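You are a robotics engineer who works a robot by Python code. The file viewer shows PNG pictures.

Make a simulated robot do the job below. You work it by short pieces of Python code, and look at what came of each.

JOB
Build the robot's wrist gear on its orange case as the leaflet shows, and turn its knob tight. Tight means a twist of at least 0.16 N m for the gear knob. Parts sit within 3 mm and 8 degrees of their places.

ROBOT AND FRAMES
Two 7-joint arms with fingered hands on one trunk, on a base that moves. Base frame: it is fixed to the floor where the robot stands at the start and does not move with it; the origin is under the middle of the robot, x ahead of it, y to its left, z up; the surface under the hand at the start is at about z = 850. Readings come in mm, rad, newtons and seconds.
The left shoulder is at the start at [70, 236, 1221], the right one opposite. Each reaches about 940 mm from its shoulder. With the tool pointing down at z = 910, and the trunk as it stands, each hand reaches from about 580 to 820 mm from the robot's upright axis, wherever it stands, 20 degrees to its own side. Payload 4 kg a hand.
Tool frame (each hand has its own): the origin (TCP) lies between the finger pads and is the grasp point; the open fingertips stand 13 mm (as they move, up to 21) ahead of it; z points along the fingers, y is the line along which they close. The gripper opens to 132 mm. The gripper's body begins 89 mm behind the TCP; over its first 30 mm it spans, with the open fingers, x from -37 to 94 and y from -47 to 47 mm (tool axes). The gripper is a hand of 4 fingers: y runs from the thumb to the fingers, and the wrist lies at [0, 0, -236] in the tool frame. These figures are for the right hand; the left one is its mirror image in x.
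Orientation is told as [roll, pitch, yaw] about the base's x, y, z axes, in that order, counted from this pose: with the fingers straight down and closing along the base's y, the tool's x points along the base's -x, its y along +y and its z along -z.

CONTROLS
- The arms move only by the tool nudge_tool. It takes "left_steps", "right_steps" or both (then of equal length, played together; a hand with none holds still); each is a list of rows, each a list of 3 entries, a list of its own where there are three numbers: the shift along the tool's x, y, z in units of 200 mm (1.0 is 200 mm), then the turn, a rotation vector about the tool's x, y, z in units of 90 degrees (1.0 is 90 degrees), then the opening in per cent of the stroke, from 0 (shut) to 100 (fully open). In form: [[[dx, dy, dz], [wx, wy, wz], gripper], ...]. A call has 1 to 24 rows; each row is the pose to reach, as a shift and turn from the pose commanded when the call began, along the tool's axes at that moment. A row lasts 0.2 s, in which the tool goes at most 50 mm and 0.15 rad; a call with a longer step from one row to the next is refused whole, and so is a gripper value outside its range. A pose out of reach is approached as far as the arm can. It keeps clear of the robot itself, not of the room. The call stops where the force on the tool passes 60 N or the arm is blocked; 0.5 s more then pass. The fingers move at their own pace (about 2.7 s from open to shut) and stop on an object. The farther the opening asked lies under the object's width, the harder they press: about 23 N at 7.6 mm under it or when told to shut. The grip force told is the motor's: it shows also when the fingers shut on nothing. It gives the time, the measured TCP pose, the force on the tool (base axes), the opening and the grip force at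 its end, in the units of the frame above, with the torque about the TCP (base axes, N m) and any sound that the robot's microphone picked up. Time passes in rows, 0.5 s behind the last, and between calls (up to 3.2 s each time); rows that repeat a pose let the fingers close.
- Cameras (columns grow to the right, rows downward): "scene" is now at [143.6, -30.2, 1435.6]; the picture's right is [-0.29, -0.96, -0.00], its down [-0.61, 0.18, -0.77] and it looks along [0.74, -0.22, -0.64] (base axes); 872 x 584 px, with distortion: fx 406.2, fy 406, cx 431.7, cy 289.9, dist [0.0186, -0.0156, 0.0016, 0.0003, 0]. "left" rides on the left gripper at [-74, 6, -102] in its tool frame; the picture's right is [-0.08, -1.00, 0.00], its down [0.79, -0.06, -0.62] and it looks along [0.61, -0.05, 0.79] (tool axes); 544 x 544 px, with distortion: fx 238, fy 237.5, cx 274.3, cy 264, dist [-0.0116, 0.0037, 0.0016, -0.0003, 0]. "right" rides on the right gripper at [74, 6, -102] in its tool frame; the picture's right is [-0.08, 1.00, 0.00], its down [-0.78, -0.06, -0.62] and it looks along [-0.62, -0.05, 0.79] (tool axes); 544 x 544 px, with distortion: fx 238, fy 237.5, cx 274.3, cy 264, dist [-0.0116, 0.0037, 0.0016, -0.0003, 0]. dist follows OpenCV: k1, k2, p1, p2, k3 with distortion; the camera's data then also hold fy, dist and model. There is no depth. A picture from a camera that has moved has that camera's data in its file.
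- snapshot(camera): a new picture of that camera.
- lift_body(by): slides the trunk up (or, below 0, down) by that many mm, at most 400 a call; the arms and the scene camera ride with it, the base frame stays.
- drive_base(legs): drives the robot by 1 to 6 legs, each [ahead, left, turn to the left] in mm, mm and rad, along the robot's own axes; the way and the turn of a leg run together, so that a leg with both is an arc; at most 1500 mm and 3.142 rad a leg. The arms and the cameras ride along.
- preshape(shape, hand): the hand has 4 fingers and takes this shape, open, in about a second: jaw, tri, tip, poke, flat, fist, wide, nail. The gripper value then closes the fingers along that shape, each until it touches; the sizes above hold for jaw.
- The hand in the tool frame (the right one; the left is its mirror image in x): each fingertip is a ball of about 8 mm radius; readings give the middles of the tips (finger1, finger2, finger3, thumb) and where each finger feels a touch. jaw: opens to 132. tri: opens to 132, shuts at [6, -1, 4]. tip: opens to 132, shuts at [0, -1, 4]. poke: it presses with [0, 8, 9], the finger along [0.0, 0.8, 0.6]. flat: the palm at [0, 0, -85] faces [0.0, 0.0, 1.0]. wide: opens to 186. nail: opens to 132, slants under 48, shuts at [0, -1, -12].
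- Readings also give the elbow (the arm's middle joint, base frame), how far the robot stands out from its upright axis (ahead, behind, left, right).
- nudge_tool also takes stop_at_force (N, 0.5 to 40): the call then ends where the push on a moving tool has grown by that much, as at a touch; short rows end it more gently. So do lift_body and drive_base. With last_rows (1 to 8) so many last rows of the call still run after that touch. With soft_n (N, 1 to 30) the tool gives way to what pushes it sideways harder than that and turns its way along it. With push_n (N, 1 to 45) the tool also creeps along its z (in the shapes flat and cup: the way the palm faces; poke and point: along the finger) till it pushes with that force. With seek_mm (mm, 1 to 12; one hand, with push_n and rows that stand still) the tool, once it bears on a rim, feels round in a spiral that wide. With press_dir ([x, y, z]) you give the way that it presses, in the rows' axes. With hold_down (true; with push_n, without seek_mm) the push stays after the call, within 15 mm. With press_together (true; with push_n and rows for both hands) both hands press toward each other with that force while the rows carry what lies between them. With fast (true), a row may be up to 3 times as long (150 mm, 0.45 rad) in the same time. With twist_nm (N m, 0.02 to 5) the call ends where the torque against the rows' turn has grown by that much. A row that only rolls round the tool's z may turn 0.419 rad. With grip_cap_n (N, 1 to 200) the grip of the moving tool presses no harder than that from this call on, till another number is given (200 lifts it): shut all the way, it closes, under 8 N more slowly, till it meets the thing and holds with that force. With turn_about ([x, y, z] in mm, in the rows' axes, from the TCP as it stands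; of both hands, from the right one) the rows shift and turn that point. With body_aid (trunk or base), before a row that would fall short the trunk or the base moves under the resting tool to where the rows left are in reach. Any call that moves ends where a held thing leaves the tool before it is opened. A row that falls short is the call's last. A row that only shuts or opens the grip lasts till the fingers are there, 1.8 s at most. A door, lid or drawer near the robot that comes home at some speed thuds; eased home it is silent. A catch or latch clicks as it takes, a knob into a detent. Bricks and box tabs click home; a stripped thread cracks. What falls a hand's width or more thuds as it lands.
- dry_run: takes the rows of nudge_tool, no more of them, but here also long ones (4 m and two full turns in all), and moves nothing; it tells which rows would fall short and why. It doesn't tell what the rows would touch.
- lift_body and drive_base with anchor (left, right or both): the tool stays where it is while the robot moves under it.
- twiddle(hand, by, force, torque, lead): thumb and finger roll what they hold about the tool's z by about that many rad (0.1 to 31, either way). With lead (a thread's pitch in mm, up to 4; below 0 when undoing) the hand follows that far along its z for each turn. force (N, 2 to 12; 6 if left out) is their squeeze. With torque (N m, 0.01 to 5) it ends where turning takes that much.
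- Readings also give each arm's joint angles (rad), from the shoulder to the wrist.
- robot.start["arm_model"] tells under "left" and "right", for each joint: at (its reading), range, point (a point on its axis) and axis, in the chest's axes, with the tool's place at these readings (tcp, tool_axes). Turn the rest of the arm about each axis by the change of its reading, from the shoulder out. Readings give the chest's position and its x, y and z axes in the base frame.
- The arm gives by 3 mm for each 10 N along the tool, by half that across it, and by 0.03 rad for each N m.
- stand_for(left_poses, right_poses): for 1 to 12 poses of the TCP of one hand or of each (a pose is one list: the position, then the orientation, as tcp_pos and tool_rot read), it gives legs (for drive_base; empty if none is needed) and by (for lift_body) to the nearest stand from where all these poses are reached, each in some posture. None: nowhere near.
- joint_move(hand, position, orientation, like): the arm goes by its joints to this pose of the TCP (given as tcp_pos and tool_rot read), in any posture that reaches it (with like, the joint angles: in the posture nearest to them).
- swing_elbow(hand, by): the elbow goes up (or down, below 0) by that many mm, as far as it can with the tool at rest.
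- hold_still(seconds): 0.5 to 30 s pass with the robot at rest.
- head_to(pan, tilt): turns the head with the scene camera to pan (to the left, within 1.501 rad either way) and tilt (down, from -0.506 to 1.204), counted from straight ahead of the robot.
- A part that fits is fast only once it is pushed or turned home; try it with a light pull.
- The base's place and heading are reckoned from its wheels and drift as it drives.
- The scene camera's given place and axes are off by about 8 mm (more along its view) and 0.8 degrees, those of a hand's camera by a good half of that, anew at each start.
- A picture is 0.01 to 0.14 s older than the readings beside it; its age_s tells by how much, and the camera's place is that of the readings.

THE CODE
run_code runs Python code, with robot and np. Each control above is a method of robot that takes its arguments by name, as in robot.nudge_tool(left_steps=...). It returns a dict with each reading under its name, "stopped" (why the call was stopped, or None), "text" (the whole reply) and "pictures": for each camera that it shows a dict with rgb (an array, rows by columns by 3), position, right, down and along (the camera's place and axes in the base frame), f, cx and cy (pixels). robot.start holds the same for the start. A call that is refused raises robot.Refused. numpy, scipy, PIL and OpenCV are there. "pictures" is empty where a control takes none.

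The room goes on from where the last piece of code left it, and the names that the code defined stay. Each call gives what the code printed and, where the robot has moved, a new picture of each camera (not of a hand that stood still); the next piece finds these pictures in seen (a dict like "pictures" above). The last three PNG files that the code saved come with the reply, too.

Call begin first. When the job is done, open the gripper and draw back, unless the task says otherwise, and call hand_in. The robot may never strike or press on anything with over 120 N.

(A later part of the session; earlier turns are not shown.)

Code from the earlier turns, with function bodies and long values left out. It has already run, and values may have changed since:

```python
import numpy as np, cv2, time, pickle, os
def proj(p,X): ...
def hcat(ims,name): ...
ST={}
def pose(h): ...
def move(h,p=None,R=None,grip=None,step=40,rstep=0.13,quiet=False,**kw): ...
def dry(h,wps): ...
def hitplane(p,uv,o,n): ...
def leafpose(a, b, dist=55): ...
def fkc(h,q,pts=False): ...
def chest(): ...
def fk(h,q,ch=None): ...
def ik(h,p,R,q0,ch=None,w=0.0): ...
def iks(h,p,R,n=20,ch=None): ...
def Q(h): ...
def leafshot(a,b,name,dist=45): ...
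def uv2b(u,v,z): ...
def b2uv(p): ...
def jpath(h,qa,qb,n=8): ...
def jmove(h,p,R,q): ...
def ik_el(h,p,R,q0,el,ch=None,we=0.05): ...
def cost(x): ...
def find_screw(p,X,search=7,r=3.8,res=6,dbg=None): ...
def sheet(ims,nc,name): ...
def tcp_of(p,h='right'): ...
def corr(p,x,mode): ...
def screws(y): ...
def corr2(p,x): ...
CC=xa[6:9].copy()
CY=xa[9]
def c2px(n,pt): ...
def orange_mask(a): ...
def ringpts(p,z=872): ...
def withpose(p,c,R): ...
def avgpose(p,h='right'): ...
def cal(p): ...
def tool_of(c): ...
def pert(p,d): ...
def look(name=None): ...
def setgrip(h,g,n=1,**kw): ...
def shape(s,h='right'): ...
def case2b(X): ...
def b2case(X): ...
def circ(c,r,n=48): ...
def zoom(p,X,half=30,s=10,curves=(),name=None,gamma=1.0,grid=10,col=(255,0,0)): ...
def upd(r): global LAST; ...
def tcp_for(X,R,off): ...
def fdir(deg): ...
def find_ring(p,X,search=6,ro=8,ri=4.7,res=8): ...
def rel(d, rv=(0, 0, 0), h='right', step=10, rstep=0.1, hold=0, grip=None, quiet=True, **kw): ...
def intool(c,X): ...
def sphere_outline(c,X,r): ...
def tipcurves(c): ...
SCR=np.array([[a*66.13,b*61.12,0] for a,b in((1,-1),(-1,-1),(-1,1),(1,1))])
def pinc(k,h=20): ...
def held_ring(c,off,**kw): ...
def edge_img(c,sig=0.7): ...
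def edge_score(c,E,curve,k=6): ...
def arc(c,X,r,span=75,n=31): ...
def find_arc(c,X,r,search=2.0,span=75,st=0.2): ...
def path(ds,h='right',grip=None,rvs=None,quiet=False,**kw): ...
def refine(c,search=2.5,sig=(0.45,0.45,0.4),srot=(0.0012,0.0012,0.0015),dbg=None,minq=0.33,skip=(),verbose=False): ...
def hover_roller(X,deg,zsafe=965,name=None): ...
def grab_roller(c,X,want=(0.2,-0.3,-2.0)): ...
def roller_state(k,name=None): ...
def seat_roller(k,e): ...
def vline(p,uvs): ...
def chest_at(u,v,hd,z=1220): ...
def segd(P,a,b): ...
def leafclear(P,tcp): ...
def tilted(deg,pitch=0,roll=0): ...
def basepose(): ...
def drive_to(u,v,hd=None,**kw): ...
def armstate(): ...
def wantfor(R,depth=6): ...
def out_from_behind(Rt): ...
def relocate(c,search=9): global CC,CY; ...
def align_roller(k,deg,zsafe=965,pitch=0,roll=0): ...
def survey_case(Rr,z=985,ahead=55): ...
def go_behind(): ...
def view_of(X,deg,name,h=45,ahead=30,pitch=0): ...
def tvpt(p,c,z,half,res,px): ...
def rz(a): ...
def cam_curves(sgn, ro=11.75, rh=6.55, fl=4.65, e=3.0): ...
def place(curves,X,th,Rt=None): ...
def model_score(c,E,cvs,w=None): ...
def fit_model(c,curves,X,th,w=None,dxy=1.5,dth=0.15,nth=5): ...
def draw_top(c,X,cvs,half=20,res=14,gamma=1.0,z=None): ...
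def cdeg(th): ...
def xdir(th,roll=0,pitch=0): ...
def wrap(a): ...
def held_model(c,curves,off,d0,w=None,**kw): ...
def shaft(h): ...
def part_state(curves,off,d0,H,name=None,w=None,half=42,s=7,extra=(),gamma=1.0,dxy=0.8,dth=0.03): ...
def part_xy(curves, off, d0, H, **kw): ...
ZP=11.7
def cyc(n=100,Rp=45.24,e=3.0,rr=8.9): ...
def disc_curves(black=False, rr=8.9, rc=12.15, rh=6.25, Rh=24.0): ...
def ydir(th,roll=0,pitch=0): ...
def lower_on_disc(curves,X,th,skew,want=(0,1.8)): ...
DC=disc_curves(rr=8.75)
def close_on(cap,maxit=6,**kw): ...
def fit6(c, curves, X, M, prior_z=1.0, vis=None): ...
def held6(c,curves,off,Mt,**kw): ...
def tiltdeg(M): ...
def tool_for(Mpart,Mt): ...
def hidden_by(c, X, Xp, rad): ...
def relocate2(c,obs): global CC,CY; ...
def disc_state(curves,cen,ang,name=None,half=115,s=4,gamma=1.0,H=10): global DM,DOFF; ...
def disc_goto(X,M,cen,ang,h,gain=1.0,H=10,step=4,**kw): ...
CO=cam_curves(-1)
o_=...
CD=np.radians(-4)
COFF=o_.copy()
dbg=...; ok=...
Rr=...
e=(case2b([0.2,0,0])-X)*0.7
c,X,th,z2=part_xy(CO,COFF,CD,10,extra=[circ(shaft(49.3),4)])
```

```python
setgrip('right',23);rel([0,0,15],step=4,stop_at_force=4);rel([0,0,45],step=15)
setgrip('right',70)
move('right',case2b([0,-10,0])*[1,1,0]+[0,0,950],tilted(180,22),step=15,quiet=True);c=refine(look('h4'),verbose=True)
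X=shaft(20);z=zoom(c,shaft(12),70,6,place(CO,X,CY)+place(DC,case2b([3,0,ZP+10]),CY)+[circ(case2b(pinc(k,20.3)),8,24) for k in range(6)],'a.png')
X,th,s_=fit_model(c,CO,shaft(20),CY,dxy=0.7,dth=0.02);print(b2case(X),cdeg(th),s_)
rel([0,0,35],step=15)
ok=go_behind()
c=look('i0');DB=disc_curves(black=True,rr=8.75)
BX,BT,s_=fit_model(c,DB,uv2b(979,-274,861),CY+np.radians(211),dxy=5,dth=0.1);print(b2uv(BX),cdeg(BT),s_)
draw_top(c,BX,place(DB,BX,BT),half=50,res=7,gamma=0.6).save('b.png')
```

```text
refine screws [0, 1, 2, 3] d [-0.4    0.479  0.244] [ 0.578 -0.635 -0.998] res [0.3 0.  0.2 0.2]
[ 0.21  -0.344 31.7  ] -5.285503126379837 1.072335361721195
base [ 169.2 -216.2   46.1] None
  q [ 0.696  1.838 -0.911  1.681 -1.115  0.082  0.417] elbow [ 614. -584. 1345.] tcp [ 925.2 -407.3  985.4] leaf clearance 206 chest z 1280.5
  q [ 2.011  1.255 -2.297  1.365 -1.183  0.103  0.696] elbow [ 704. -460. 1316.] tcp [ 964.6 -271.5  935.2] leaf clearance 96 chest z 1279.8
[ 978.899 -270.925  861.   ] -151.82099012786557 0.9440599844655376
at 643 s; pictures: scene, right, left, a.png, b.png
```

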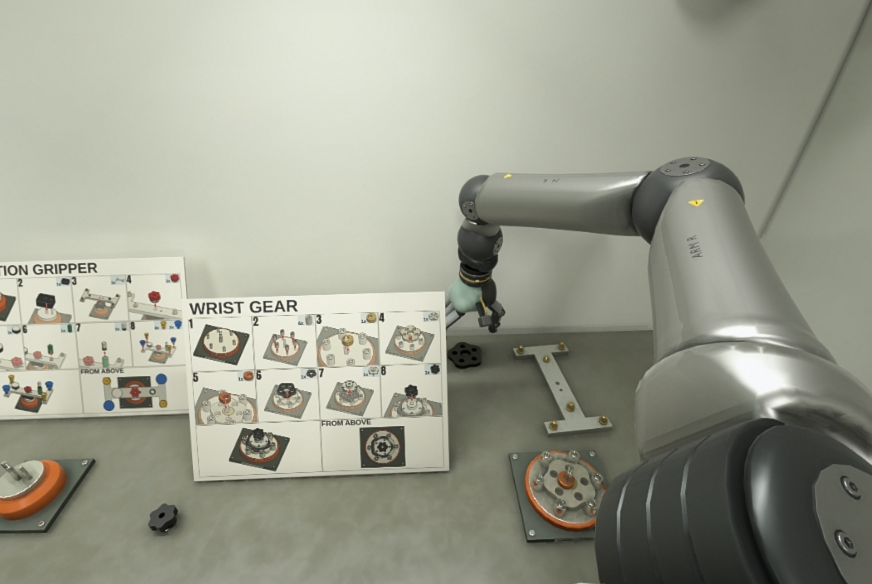

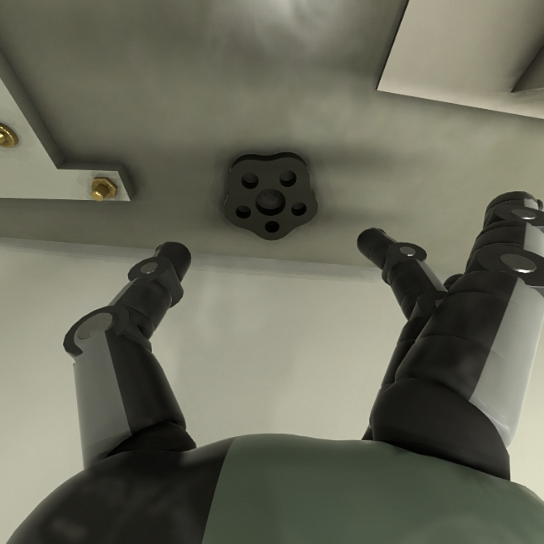

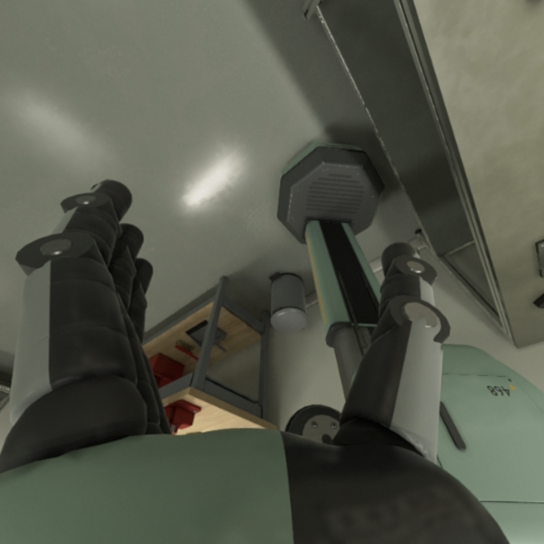

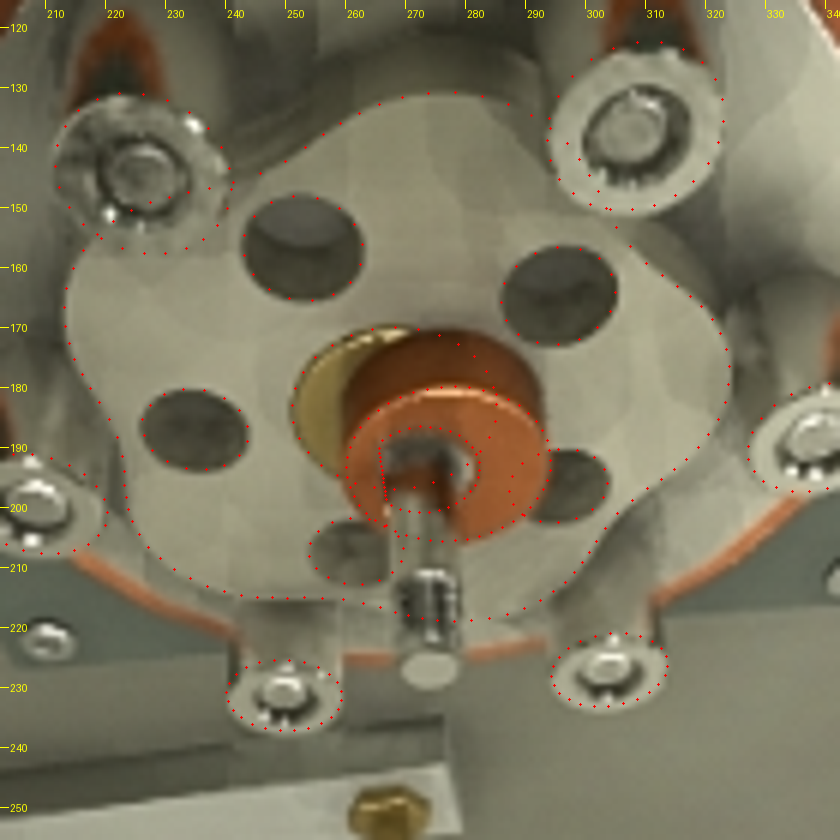

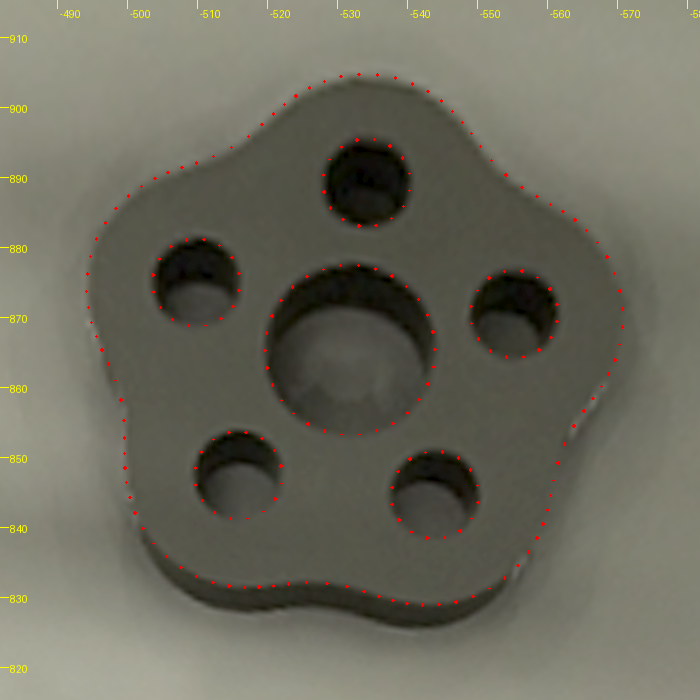

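```python
DB=disc_curves(black=True,rr=8.9)
Rr=ydir(BT+np.radians(4))
print(dry('right',[(np.r_[BX[:2],925],Rr),(np.r_[BX[:2],862],Rr)])['text'].split('\n')[0])
move('right',np.r_[BX[:2],925],Rr,step=10,rstep=0.06,quiet=True,grip=66,stop_at_force=5)
upd(robot.swing_elbow(hand='right',by=30));armstate()
c,BX,BT=lower_on_disc(DB,BX,BT,4);zoom(c,BX,110,3,place(DB,BX,BT)+tipcurves(c),'a.png',gamma=0.6);armstate()
```

```text
every row is in reach
  q [ 1.936  1.049 -2.429  1.075 -1.166  0.407  0.271] elbow [ 725. -394. 1325.] tcp [ 978.9 -270.2  924.7] leaf clearance 125 chest z 1276.9
   [ 865.291 -531.426  861.   ] -152.00035022166662 q 0.86 [-1.76   3.942 28.203]
   >> stopped in row 11 (right hand): the force on the tool changed by as much as was asked; the commanded pose now lies on the row's line, as far along as the tool got
right pos [865.0, -532.5, 864.6] rot [0.002, 0.0, 0.285] F [-0.6, -0.4, 1.1] M [0.03, 0.02, -0.03] w 86.5 gf 0.0 stopped: stopped in row 11 (right hand): the force on the tool changed by as much as was asked; the commanded pose now lies on the row's line, as far along as the tool got
  in tool [-0.012  1.406  3.428] skew 4.0 q 0.86 [[23.2, 101.1, -11.6], [-0.2, 52.5, 4.5], [-23.7, 102.3, -11.3], [-0.2, -53.2, 3.4]]
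  q [ 1.607  1.058 -2.096  0.949 -1.166  0.295  0.187] elbow [ 731. -385. 1274.] tcp [ 978.7 -271.7  864.6] leaf clearance 117 chest z 1280.6
at 651 s; pictures: scene, right, a.png
```

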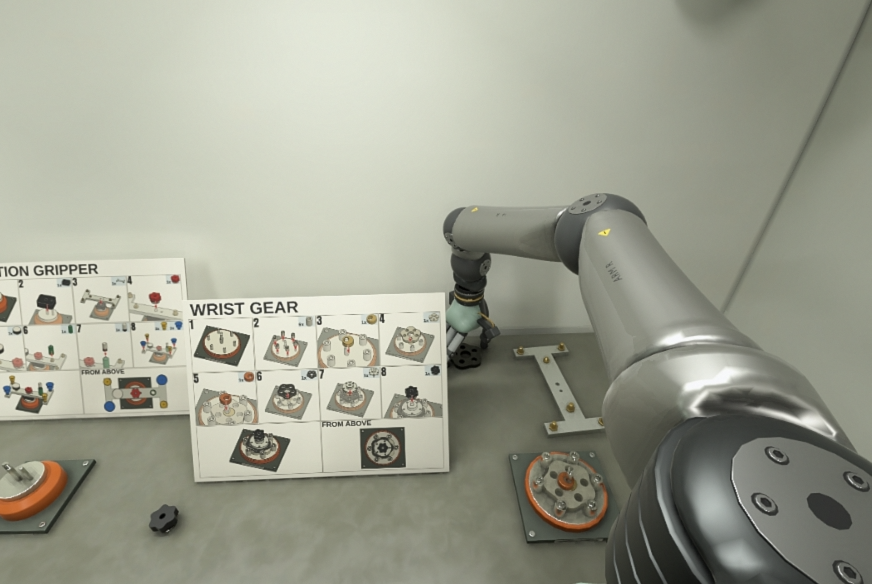

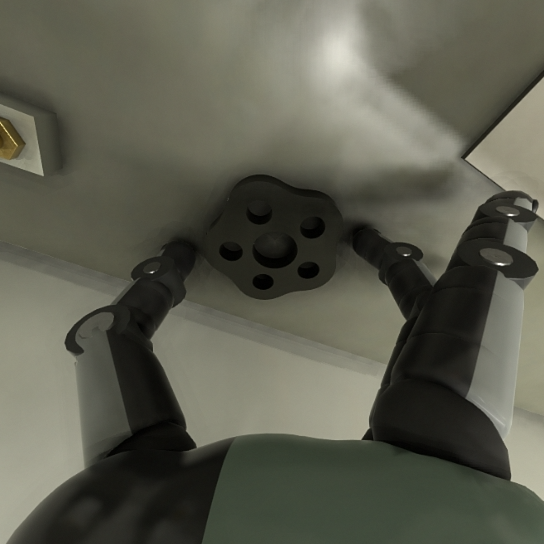

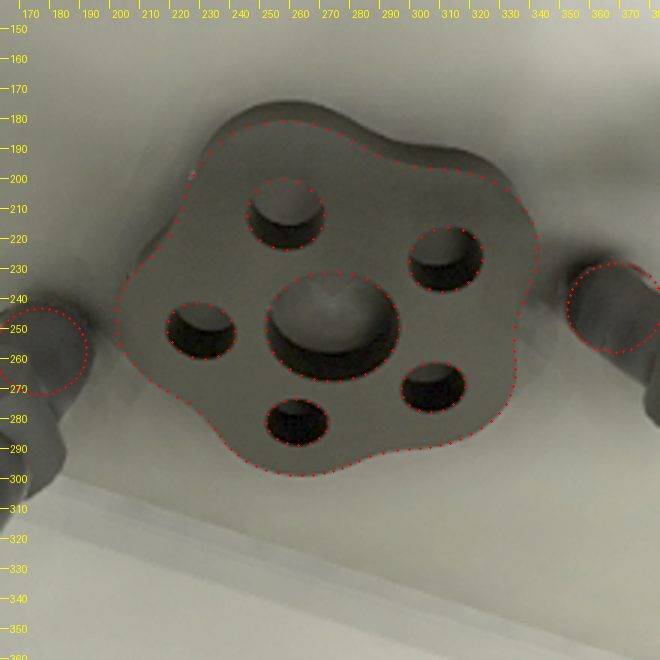

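```python
ok=close_on(10)
c=look();X,th,s_=fit_model(c,DB,BX,BT,dxy=1.5,dth=0.03);t,R=tool_of(c);DOFF=intool(c,X);DM=R.T@rz(th)
X,M,o_,Mt,r_,n_=held6(c,DB,DOFF,DM);print(ok,'on table',DOFF,o_,tiltdeg(M),r_,n_,ST['right_fingertips'])
if ok:
    rel([0,0,8],step=2)
    for i in range(2):
        upd(robot.hold_still(seconds=3));c=look('i3');X,M,o_,Mt,r_,n_=held6(c,DB,DOFF,DM);print(o_,tiltdeg(M),r_,n_,ST['right_mean force'],ST['right_width'])
    zoom(c,X,110,4,[X+cv@M.T for cv in DB],'a.png',gamma=0.6)
```

```text
close w 67.4 gf 10.7 F [-1.0, 0.5, 1.8] ['right_touch: [-, [1.2, 36.2, 6.7], -, [1.2, -37.7, 3.6]]']
  close w 67.3 gf 10.4 F [0.1, 0.5, 1.4] ['right_touch: [-, [1.2, 36.6, 6.9], -, [1.0, -38.2, 3.5]]']
True on table [0.147 1.301 3.508] [0.599 1.347 2.798] [0.104 0.251] 0.16002848784219614 165 [[23.3, 78.6, 3.9], [-0.9, 39.8, 4.6], [-23.0, 85.3, 0.7], [0.8, -45.8, 4.2]]
[0.617 1.323 3.142] [0.641 0.507] 0.1897880106466835 162 [0.08, 0.04, -2.42] 70.9
[0.623 1.339 3.158] [0.595 0.541] 0.17832616022037662 164 [-0.17, 0.04, -2.31] 70.9
at 661 s; pictures: scene, right, a.png
```

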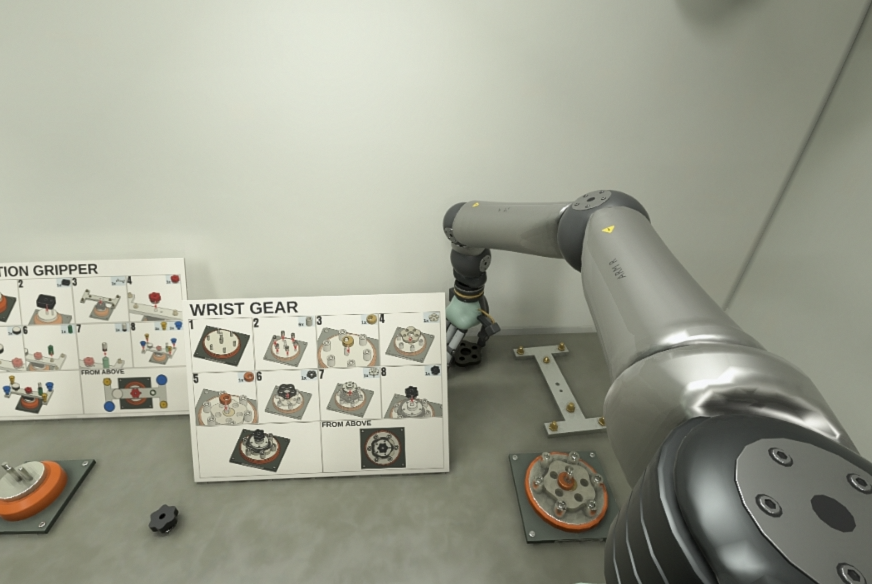

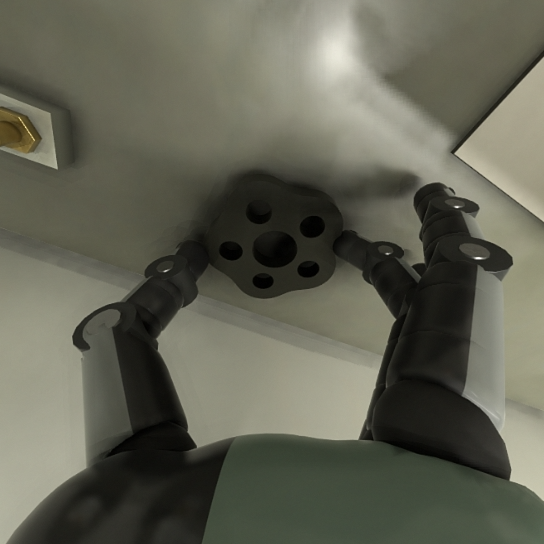

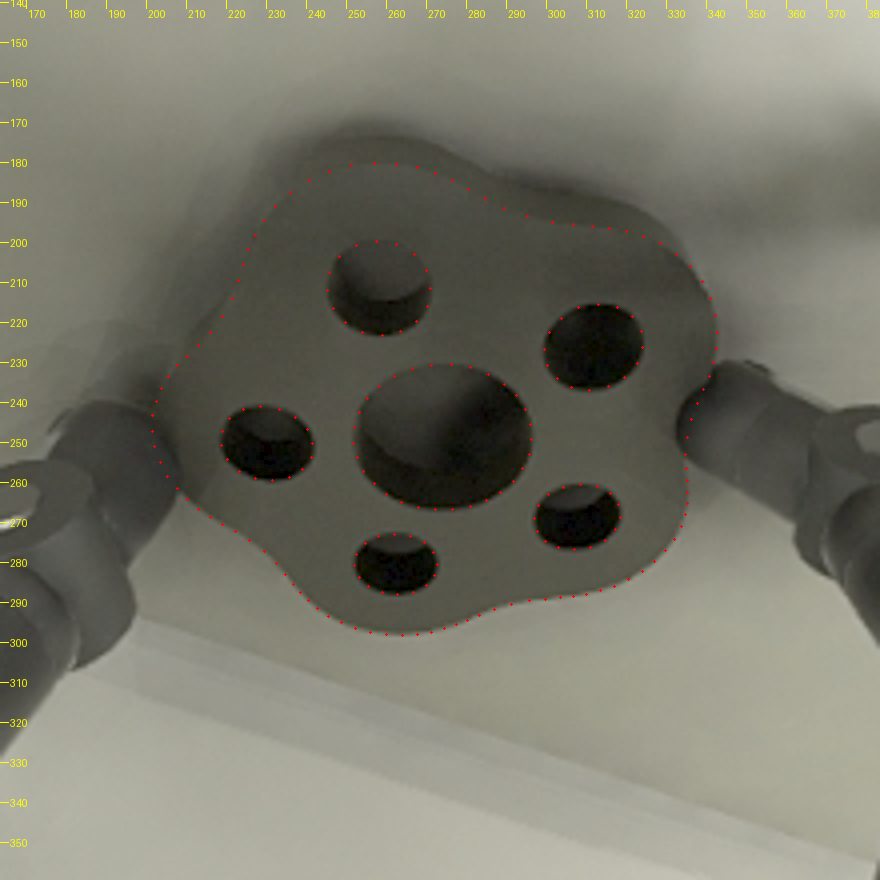

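```python
DOFF=o_.copy();DM=Mt.copy();Rr=pose('right')[1]
def chk():
    c=look();X,M,o_,Mt,r_,n_=held6(c,DB,DOFF,DM);print('  disc',o_,tiltdeg(M),'%.2f/%d'%(r_,n_),ST['right_width']);return o_,Mt
rel([0,0,35],step=7)
move('right',uv2b(955,-345,908),Rr,step=12,quiet=True);armstate()
move('right',uv2b(882,-355,908),Rr,step=12,quiet=True);armstate();DOFF,DM=chk()
r=drive_to(112,-215);armstate()
for i in range(2):
    if r['stopped']: break
    h=basepose()[2]-8;r=upd(robot.drive_base(legs=[[0,0,float(np.radians(-h/(2-i)))]],anchor='right'));print(np.round(basepose(),1),r['stopped']);armstate();DOFF,DM=chk()
upd(robot.head_to(pan=-0.4,tilt=0.75))
```

```text
q [ 1.763  1.311 -2.061  1.168 -1.306  0.162  0.105] elbow [ 699. -470. 1290.] tcp [ 954.9 -344.7  907.9] leaf clearance 158 chest z 1281.5
  q [ 1.799  1.527 -2.     1.545 -1.367  0.012  0.257] elbow [ 668. -537. 1278.] tcp [ 882.3 -354.4  907.6] leaf clearance 142 chest z 1281.5
  disc [0.612 1.313 3.502] [0.211 0.471] 0.19/171 70.9
base [ 109.7 -211.7   45.9] None
  q [ 1.799  1.524 -2.002  1.541 -1.367  0.016  0.255] elbow [ 609. -532. 1277.] tcp [ 822.2 -354.3  908.8] leaf clearance 139 chest z 1282.5
[ 112.4 -210.8   27.1] None
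  q [ 1.658  0.946 -1.936  1.307 -1.295  0.124  0.278] elbow [ 605. -523. 1295.] tcp [ 824.2 -351.9  908.6] leaf clearance 136 chest z 1285.4
  disc [0.639 1.28  3.576] [0.363 0.303] 0.23/186 71.2
[ 113.4 -213.3    8.4] None
  q [ 1.59   0.291 -1.951  0.77  -1.316  0.274  0.089] elbow [ 565. -457. 1282.] tcp [ 825.9 -348.6  908.6] leaf clearance 129 chest z 1286.2
  disc [0.663 1.249 3.711] [0.367 0.638] 0.21/174 71.0
at 675 s; pictures: scene, right, left
```

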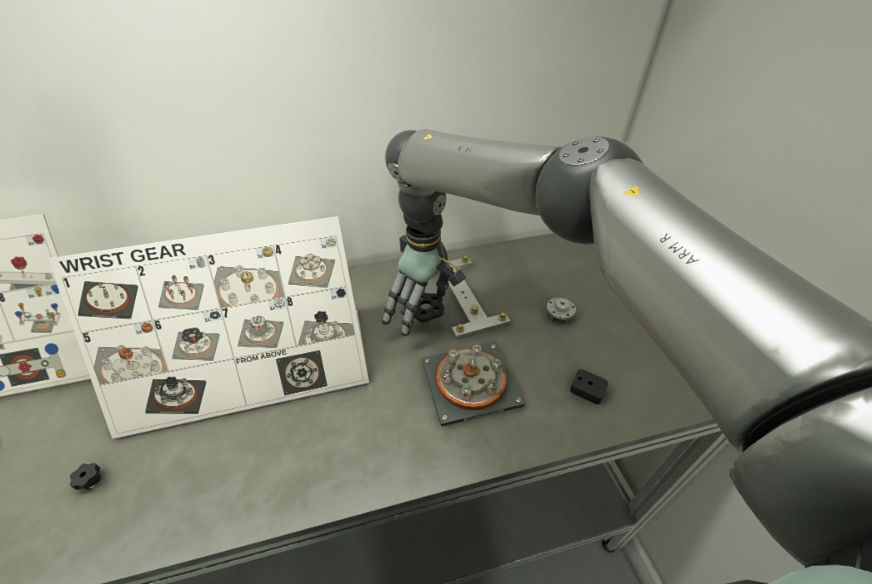

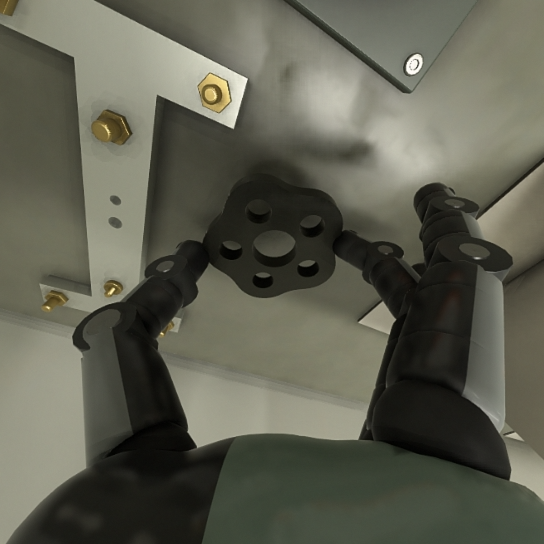

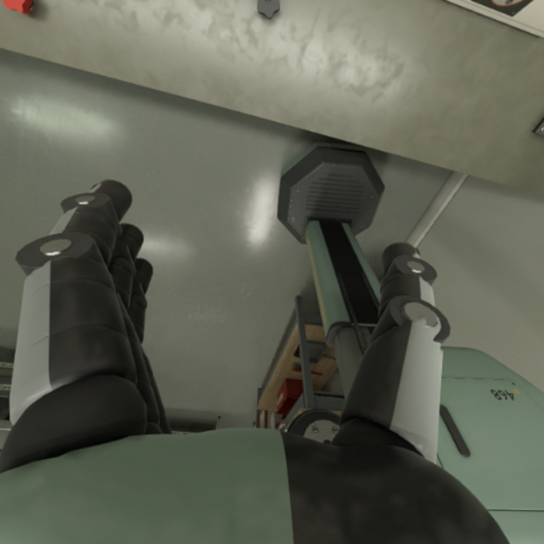

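```python
rel([0,0,55],step=10)
Rr=tool_for(rz(CY+np.radians(324)),DM)
print(dry('right',[(uv2b(760,-390,965),ydir(CY+np.radians(270))),(np.r_[CC[:2],965],Rr),(np.r_[CC[:2],896],Rr)])['text'].split('\n')[0])
move('right',uv2b(745,-385,965),ydir(CY+np.radians(262)),step=10,rstep=0.06,quiet=True)
d=-Rr[:,0].copy();d[2]=0
move('right',np.r_[CC[:2],965]+d*25,Rr,step=10,rstep=0.06,quiet=True);armstate();DOFF,DM=chk()
c=look('i4');print([proj(c,case2b(SCR[k])).round() for k in range(4)])
```

```text
every row is in reach
  q [ 1.997  0.714 -2.192  1.915 -1.159  0.197 -1.299] elbow [ 507. -604. 1383.] tcp [ 640.8 -376.8  965.1] leaf clearance 198 chest z 1286.0
  disc [0.851 1.15  3.948] [0.242 0.493] 0.23/189 70.9
[array([374., 167.]), array([253., 245.]), array([154., 144.]), array([292.,  -4.])]
at 686 s; pictures: scene, right
```

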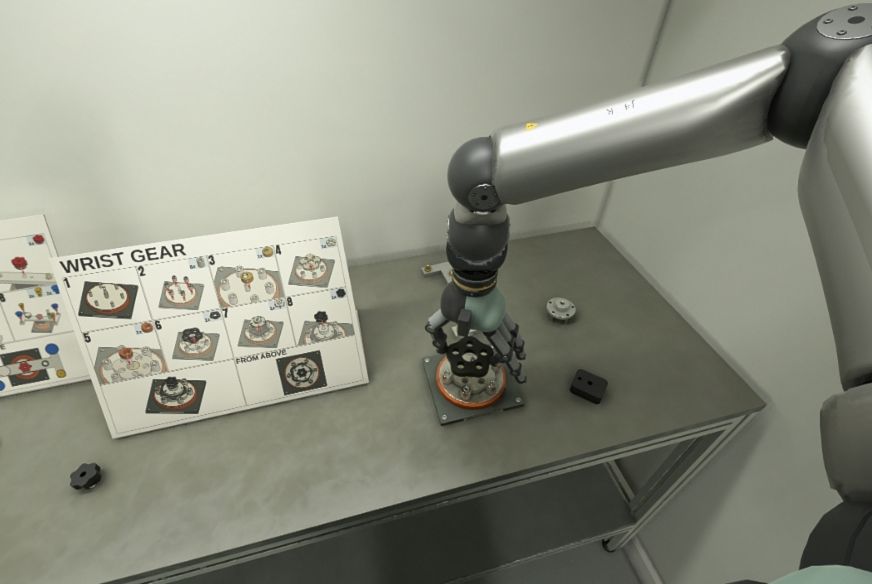

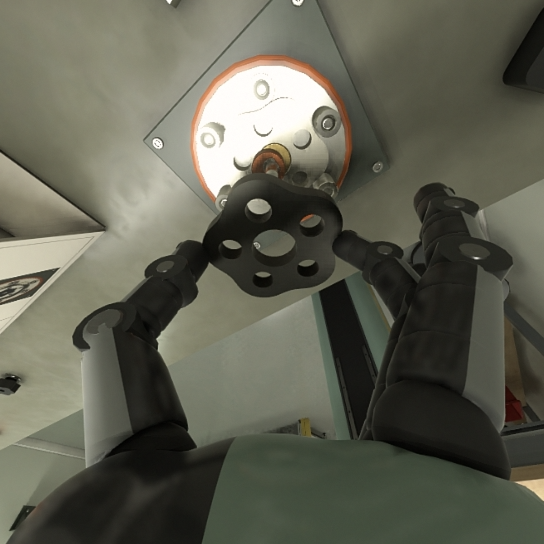

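```python
relocate2(c,{0:(378,167),2:(157,144)})
Rr=tool_for(rz(CY+np.radians(324)),DM)
move('right',tcp_for(case2b([-3,0,ZP+10+60]),Rr,DOFF),Rr,step=10,quiet=True)
c,X,M,z1=disc_state(DB,[-3,0],324)
r=disc_goto(X,M,[-3,0],324,24,step=4,stop_at_force=3)
c,X,M,z1=disc_state(DB,[-3,0],324)
for i in range(3):
    if np.linalg.norm(b2case(X)[:2]-[-3,0])>0.45:
        disc_goto(X,M,[-3,0],324,23,gain=0.8);c,X,M,z1=disc_state(DB,[-3,0],324)
z1.save('a.png')
```

```text
relocate [0, 2] shift [-2.303 -1.861] dyaw -0.0042 dz 0.34 res [-0.1 -0.   0.1 -0. ]
  scr 3 in tool [0.908 1.127 3.933] fit 0.19/188 | err xy [-0.029  0.915] bottom h 59.2 ang err 0.15 tilt [ 0.15  -0.382] F [-0.6, 0.4, -1.6] w 70.7
  scr 2 in tool [0.89  1.148 4.139] fit 0.30/184 | err xy [ 0.324 -0.272] bottom h 23.2 ang err 0.25 tilt [0.2   0.053] F [-0.5, 0.2, -3.2] w 70.7
at 690 s; pictures: scene, right, a.png
```

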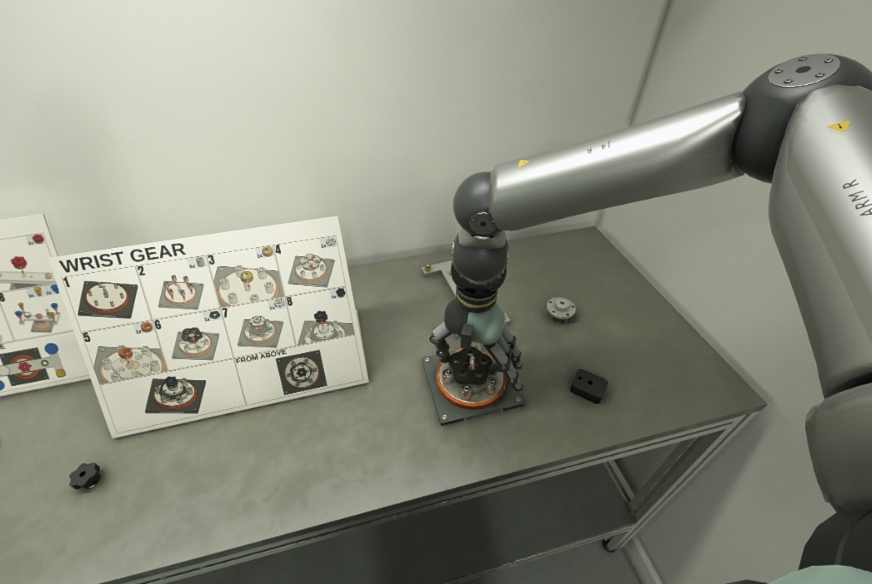

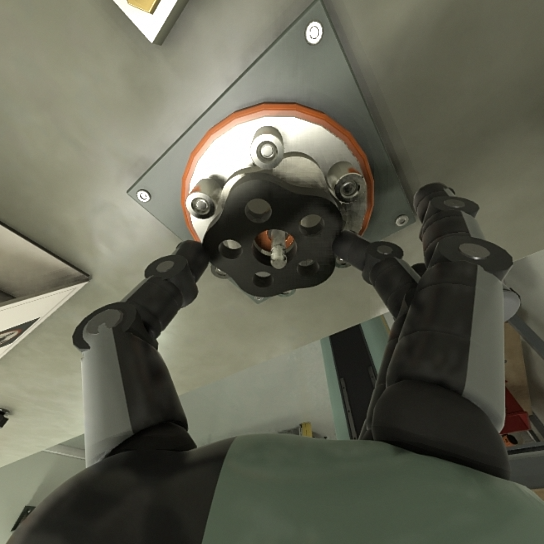

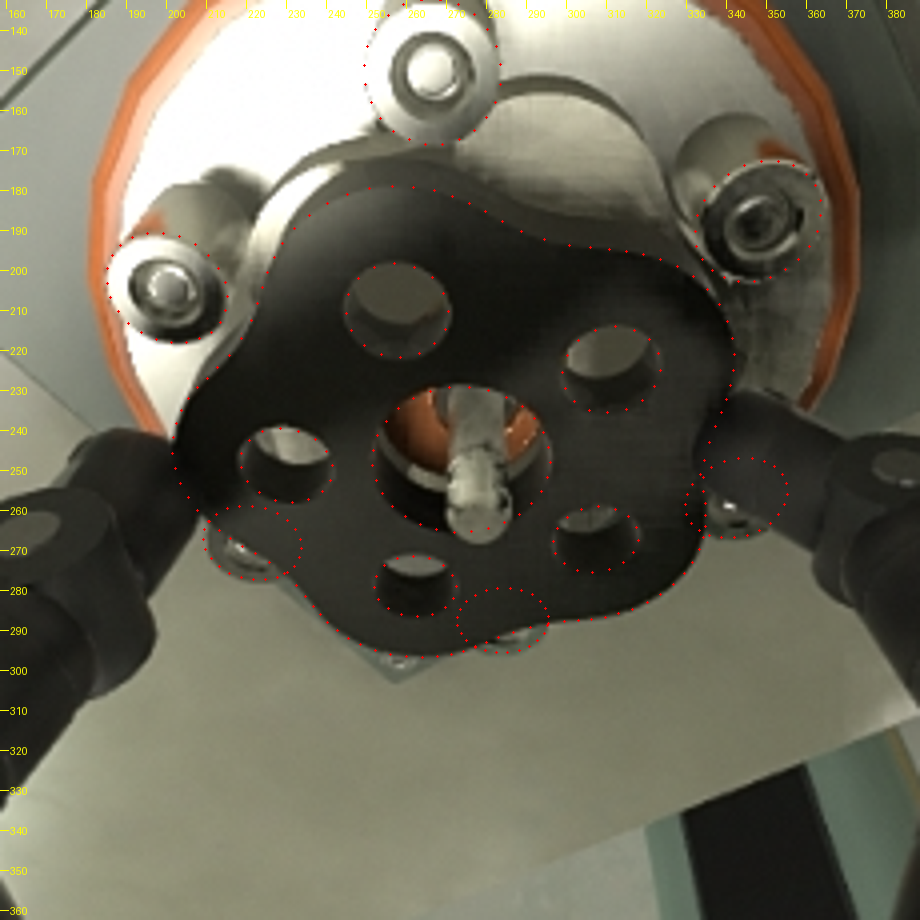

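```python
e=(case2b([-3,0,0])-X)*0.6;VERB=True
r=path([[e[0],e[1],-z] for z in np.arange(0.8,17.5,0.8)],stop_at_force=4);VERB=False
c,X,M,z1=disc_state(DB,[-3,0],324);z1.save('a.png')
```

```text
>> right_touch: [-, [1.5, 34.9, 6.0], -, [1.2, -38.9, 4.8]]
   >> stopped in row 8 (right hand): the force on the tool changed by as much as was asked; the commanded pose now lies on the row's line, as far along as the tool got
right pos [528.0, -556.1, 908.3] rot [-0.001, -0.014, 2.303] F [-0.2, -0.7, -0.6] M [-0.02, 0.01, 0.04] w 70.7 gf 10.2 stopped: stopped in row 8 (right hand): the force on the tool changed by as much as was asked; the commanded pose now lies on the row's line, as far along as the tool got
  scr 2 in tool [1.023 1.224 3.675] fit 0.28/177 | err xy [ 0.094 -0.482] bottom h 21.3 ang err 0.21 tilt [0.726 1.057] F [-0.2, -0.7, -0.6] w 70.7
at 692 s; pictures: scene, a.png
```

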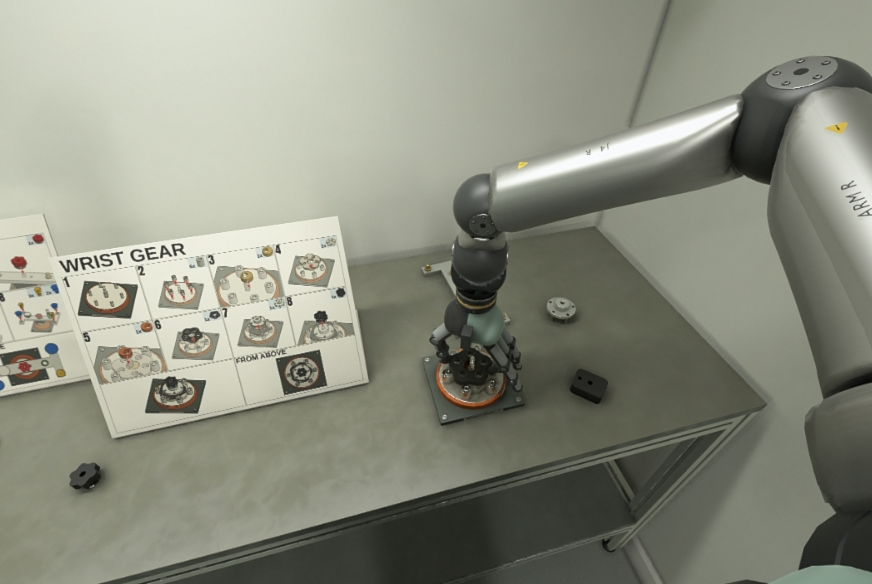

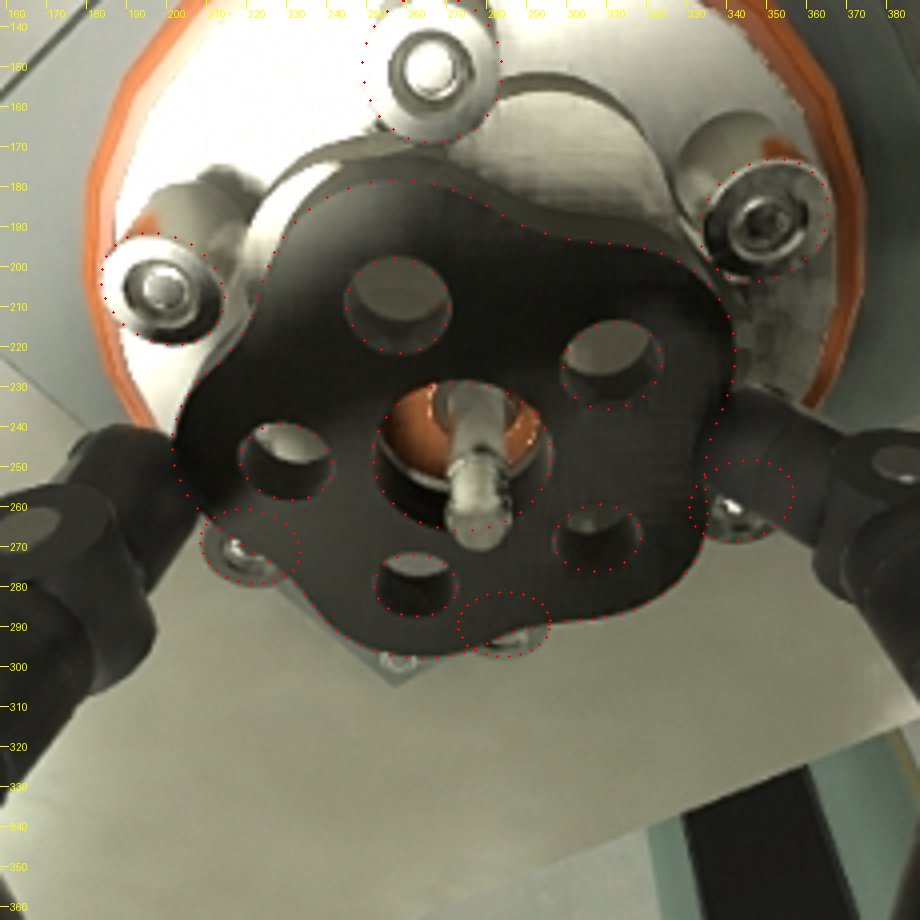

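```python
disc_goto(X,M,[-3,0.3],324,22.5)
c,X,M,z1=disc_state(DB,[-3,0],324)
for i in range(3):
    if np.linalg.norm(b2case(X)[:2]-[-3,0.25])>0.35:
        disc_goto(X,M,[-3,0.25],324,22.3,gain=0.7);c,X,M,z1=disc_state(DB,[-3,0],324)
r=path([[0,0,-z] for z in np.arange(0.7,16.2,0.7)],stop_at_force=4)
c,X,M,z1=disc_state(DB,[-3,0],324);z1.save('a.png')
```

```text
scr 2 in tool [1.003 1.132 3.973] fit 0.26/171 | err xy [-0.415 -0.569] bottom h 21.6 ang err 0.31 tilt [0.402 1.204] F [0.2, -0.7, -2.8] w 70.7
  scr 2 in tool [0.988 1.157 4.071] fit 0.27/173 | err xy [0.508 0.886] bottom h 23.0 ang err -0.49 tilt [-0.857 -1.834] F [-0.4, 0.6, -2.3] w 70.7
  scr 2 in tool [0.98  1.055 4.206] fit 0.29/174 | err xy [-0.382  0.91 ] bottom h 21.5 ang err 0.37 tilt [-0.172  0.16 ] F [0.3, -1.3, -2.4] w 70.7
  scr 2 in tool [0.964 1.126 4.176] fit 0.29/175 | err xy [-0.17  -0.237] bottom h 22.1 ang err -0.20 tilt [-0.06   0.027] F [0.3, 0.2, -3.2] w 70.7
   >> stopped in row 20 (right hand): the force on the tool changed by as much as was asked; the commanded pose now lies on the row's line, as far along as the tool got
right pos [527.1, -556.2, 904.0] rot [0.002, -0.004, 2.29] F [-3.1, -2.1, 9.4] M [-0.17, 0.18, -0.07] w 52.9 gf 10.0 stopped: stopped in row 20 (right hand): the force on the tool changed by as much as was asked; the commanded pose now lies on the row's line, as far along as the tool got
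  scr 3 in tool [ 1.162 -0.723  8.53 ] fit 0.25/152 | err xy [-0.424  0.76 ] bottom h 11.1 ang err 1.55 tilt [0.217 0.204] F [-3.1, -2.1, 9.4] w 52.9
at 698 s; pictures: scene, right, a.png
```

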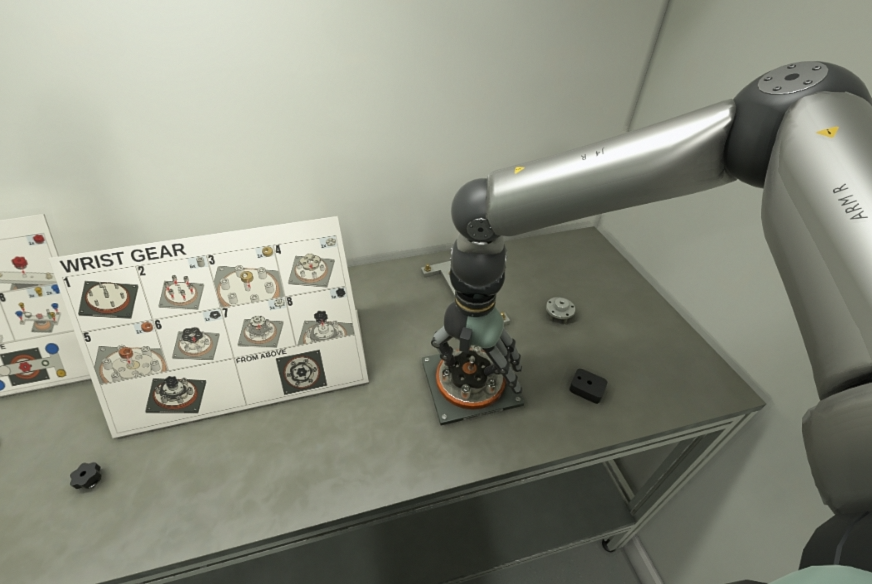

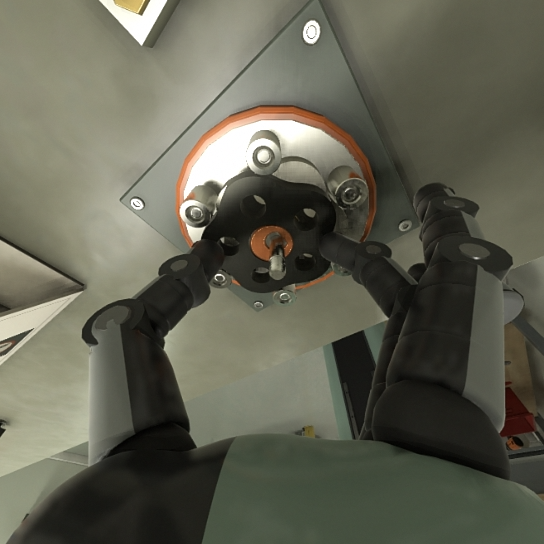

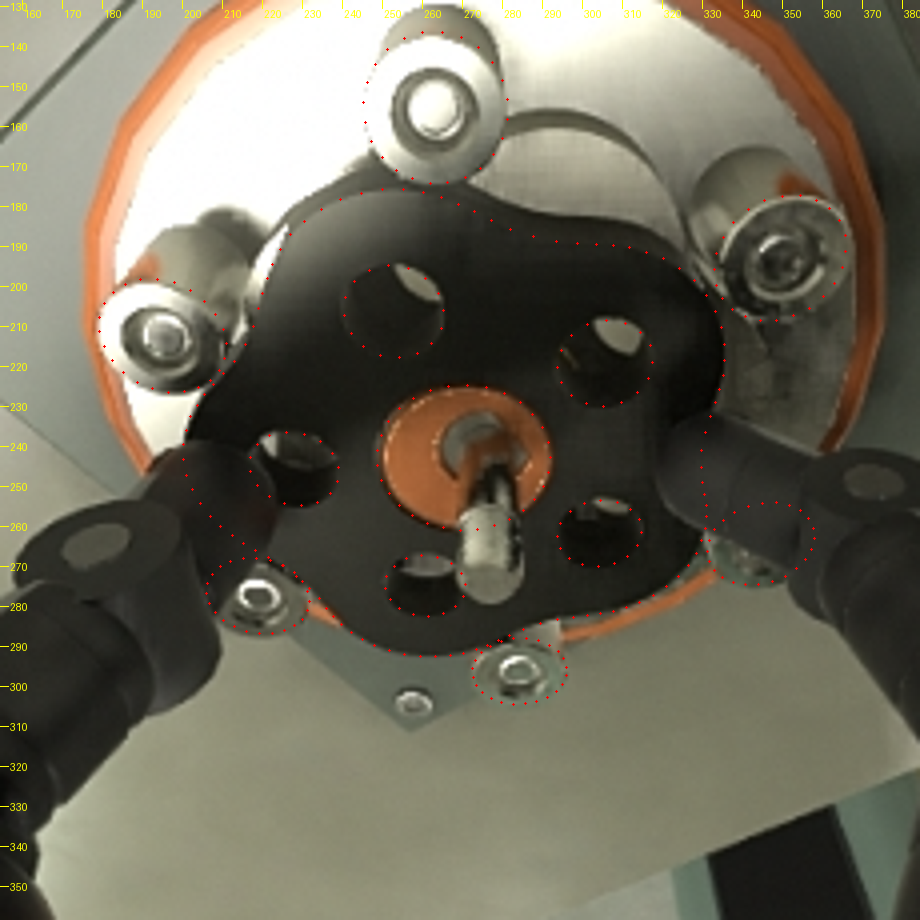

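```python
rel([0,0,8],step=2,grip=50,quiet=False);rel([0,0,45],step=15)
setgrip('right',85)
ims=[]
for nm,T,Rr in[('i5',np.r_[CC[:2],955]-rz(CY)@[20,0,0],fdir(270)),('i6',np.r_[CC[:2],950]+rz(CY)@[0,-8,0],tilted(180,18))]:
    move('right',T,Rr,step=15,quiet=True);c=refine(look(nm),verbose=True)
    X,M,r_,n_=fit6(c,DB,case2b([-3,0,ZP+20.5]),rz(CY+np.pi+0.02));print(b2case(X)-[0,0,ZP],cdeg(np.arctan2(M[1,0],M[0,0])),tiltdeg(M),r_,n_)
    ims.append(zoom(c,X,80,5,[X+cv@M.T for cv in DB]+[circ(case2b(pinc(k,20.3)),8,24) for k in range(6)],gamma=0.7))
hcat(ims,'a.png')
```

```text
right pos [528.6, -554.6, 907.6] rot [-0.004, -0.006, 2.296] F [0.4, 0.4, 0.2] M [-0.02, 0.01, -0.02] w 67.2 gf 0.1 stopped: None
  refine screws [1, 2, 3] d [-1.145  0.712 -0.282] [1.087 1.73  0.595] res [0.  0.1 0.2]
[-3.385  0.629 21.241] -178.226415866038 [0.149 0.393] 0.23931914893487435 169
  refine screws [0, 1, 2, 3] d [-1.227  0.567  0.076] [ 0.833  0.827 -1.109] res [0.3 0.  0.2 0.1]
[-3.606 -0.164 21.033] -178.1527955954448 [-0.091 -0.001] 0.23852072909558758 183
at 707 s; pictures: scene, right, a.png
```

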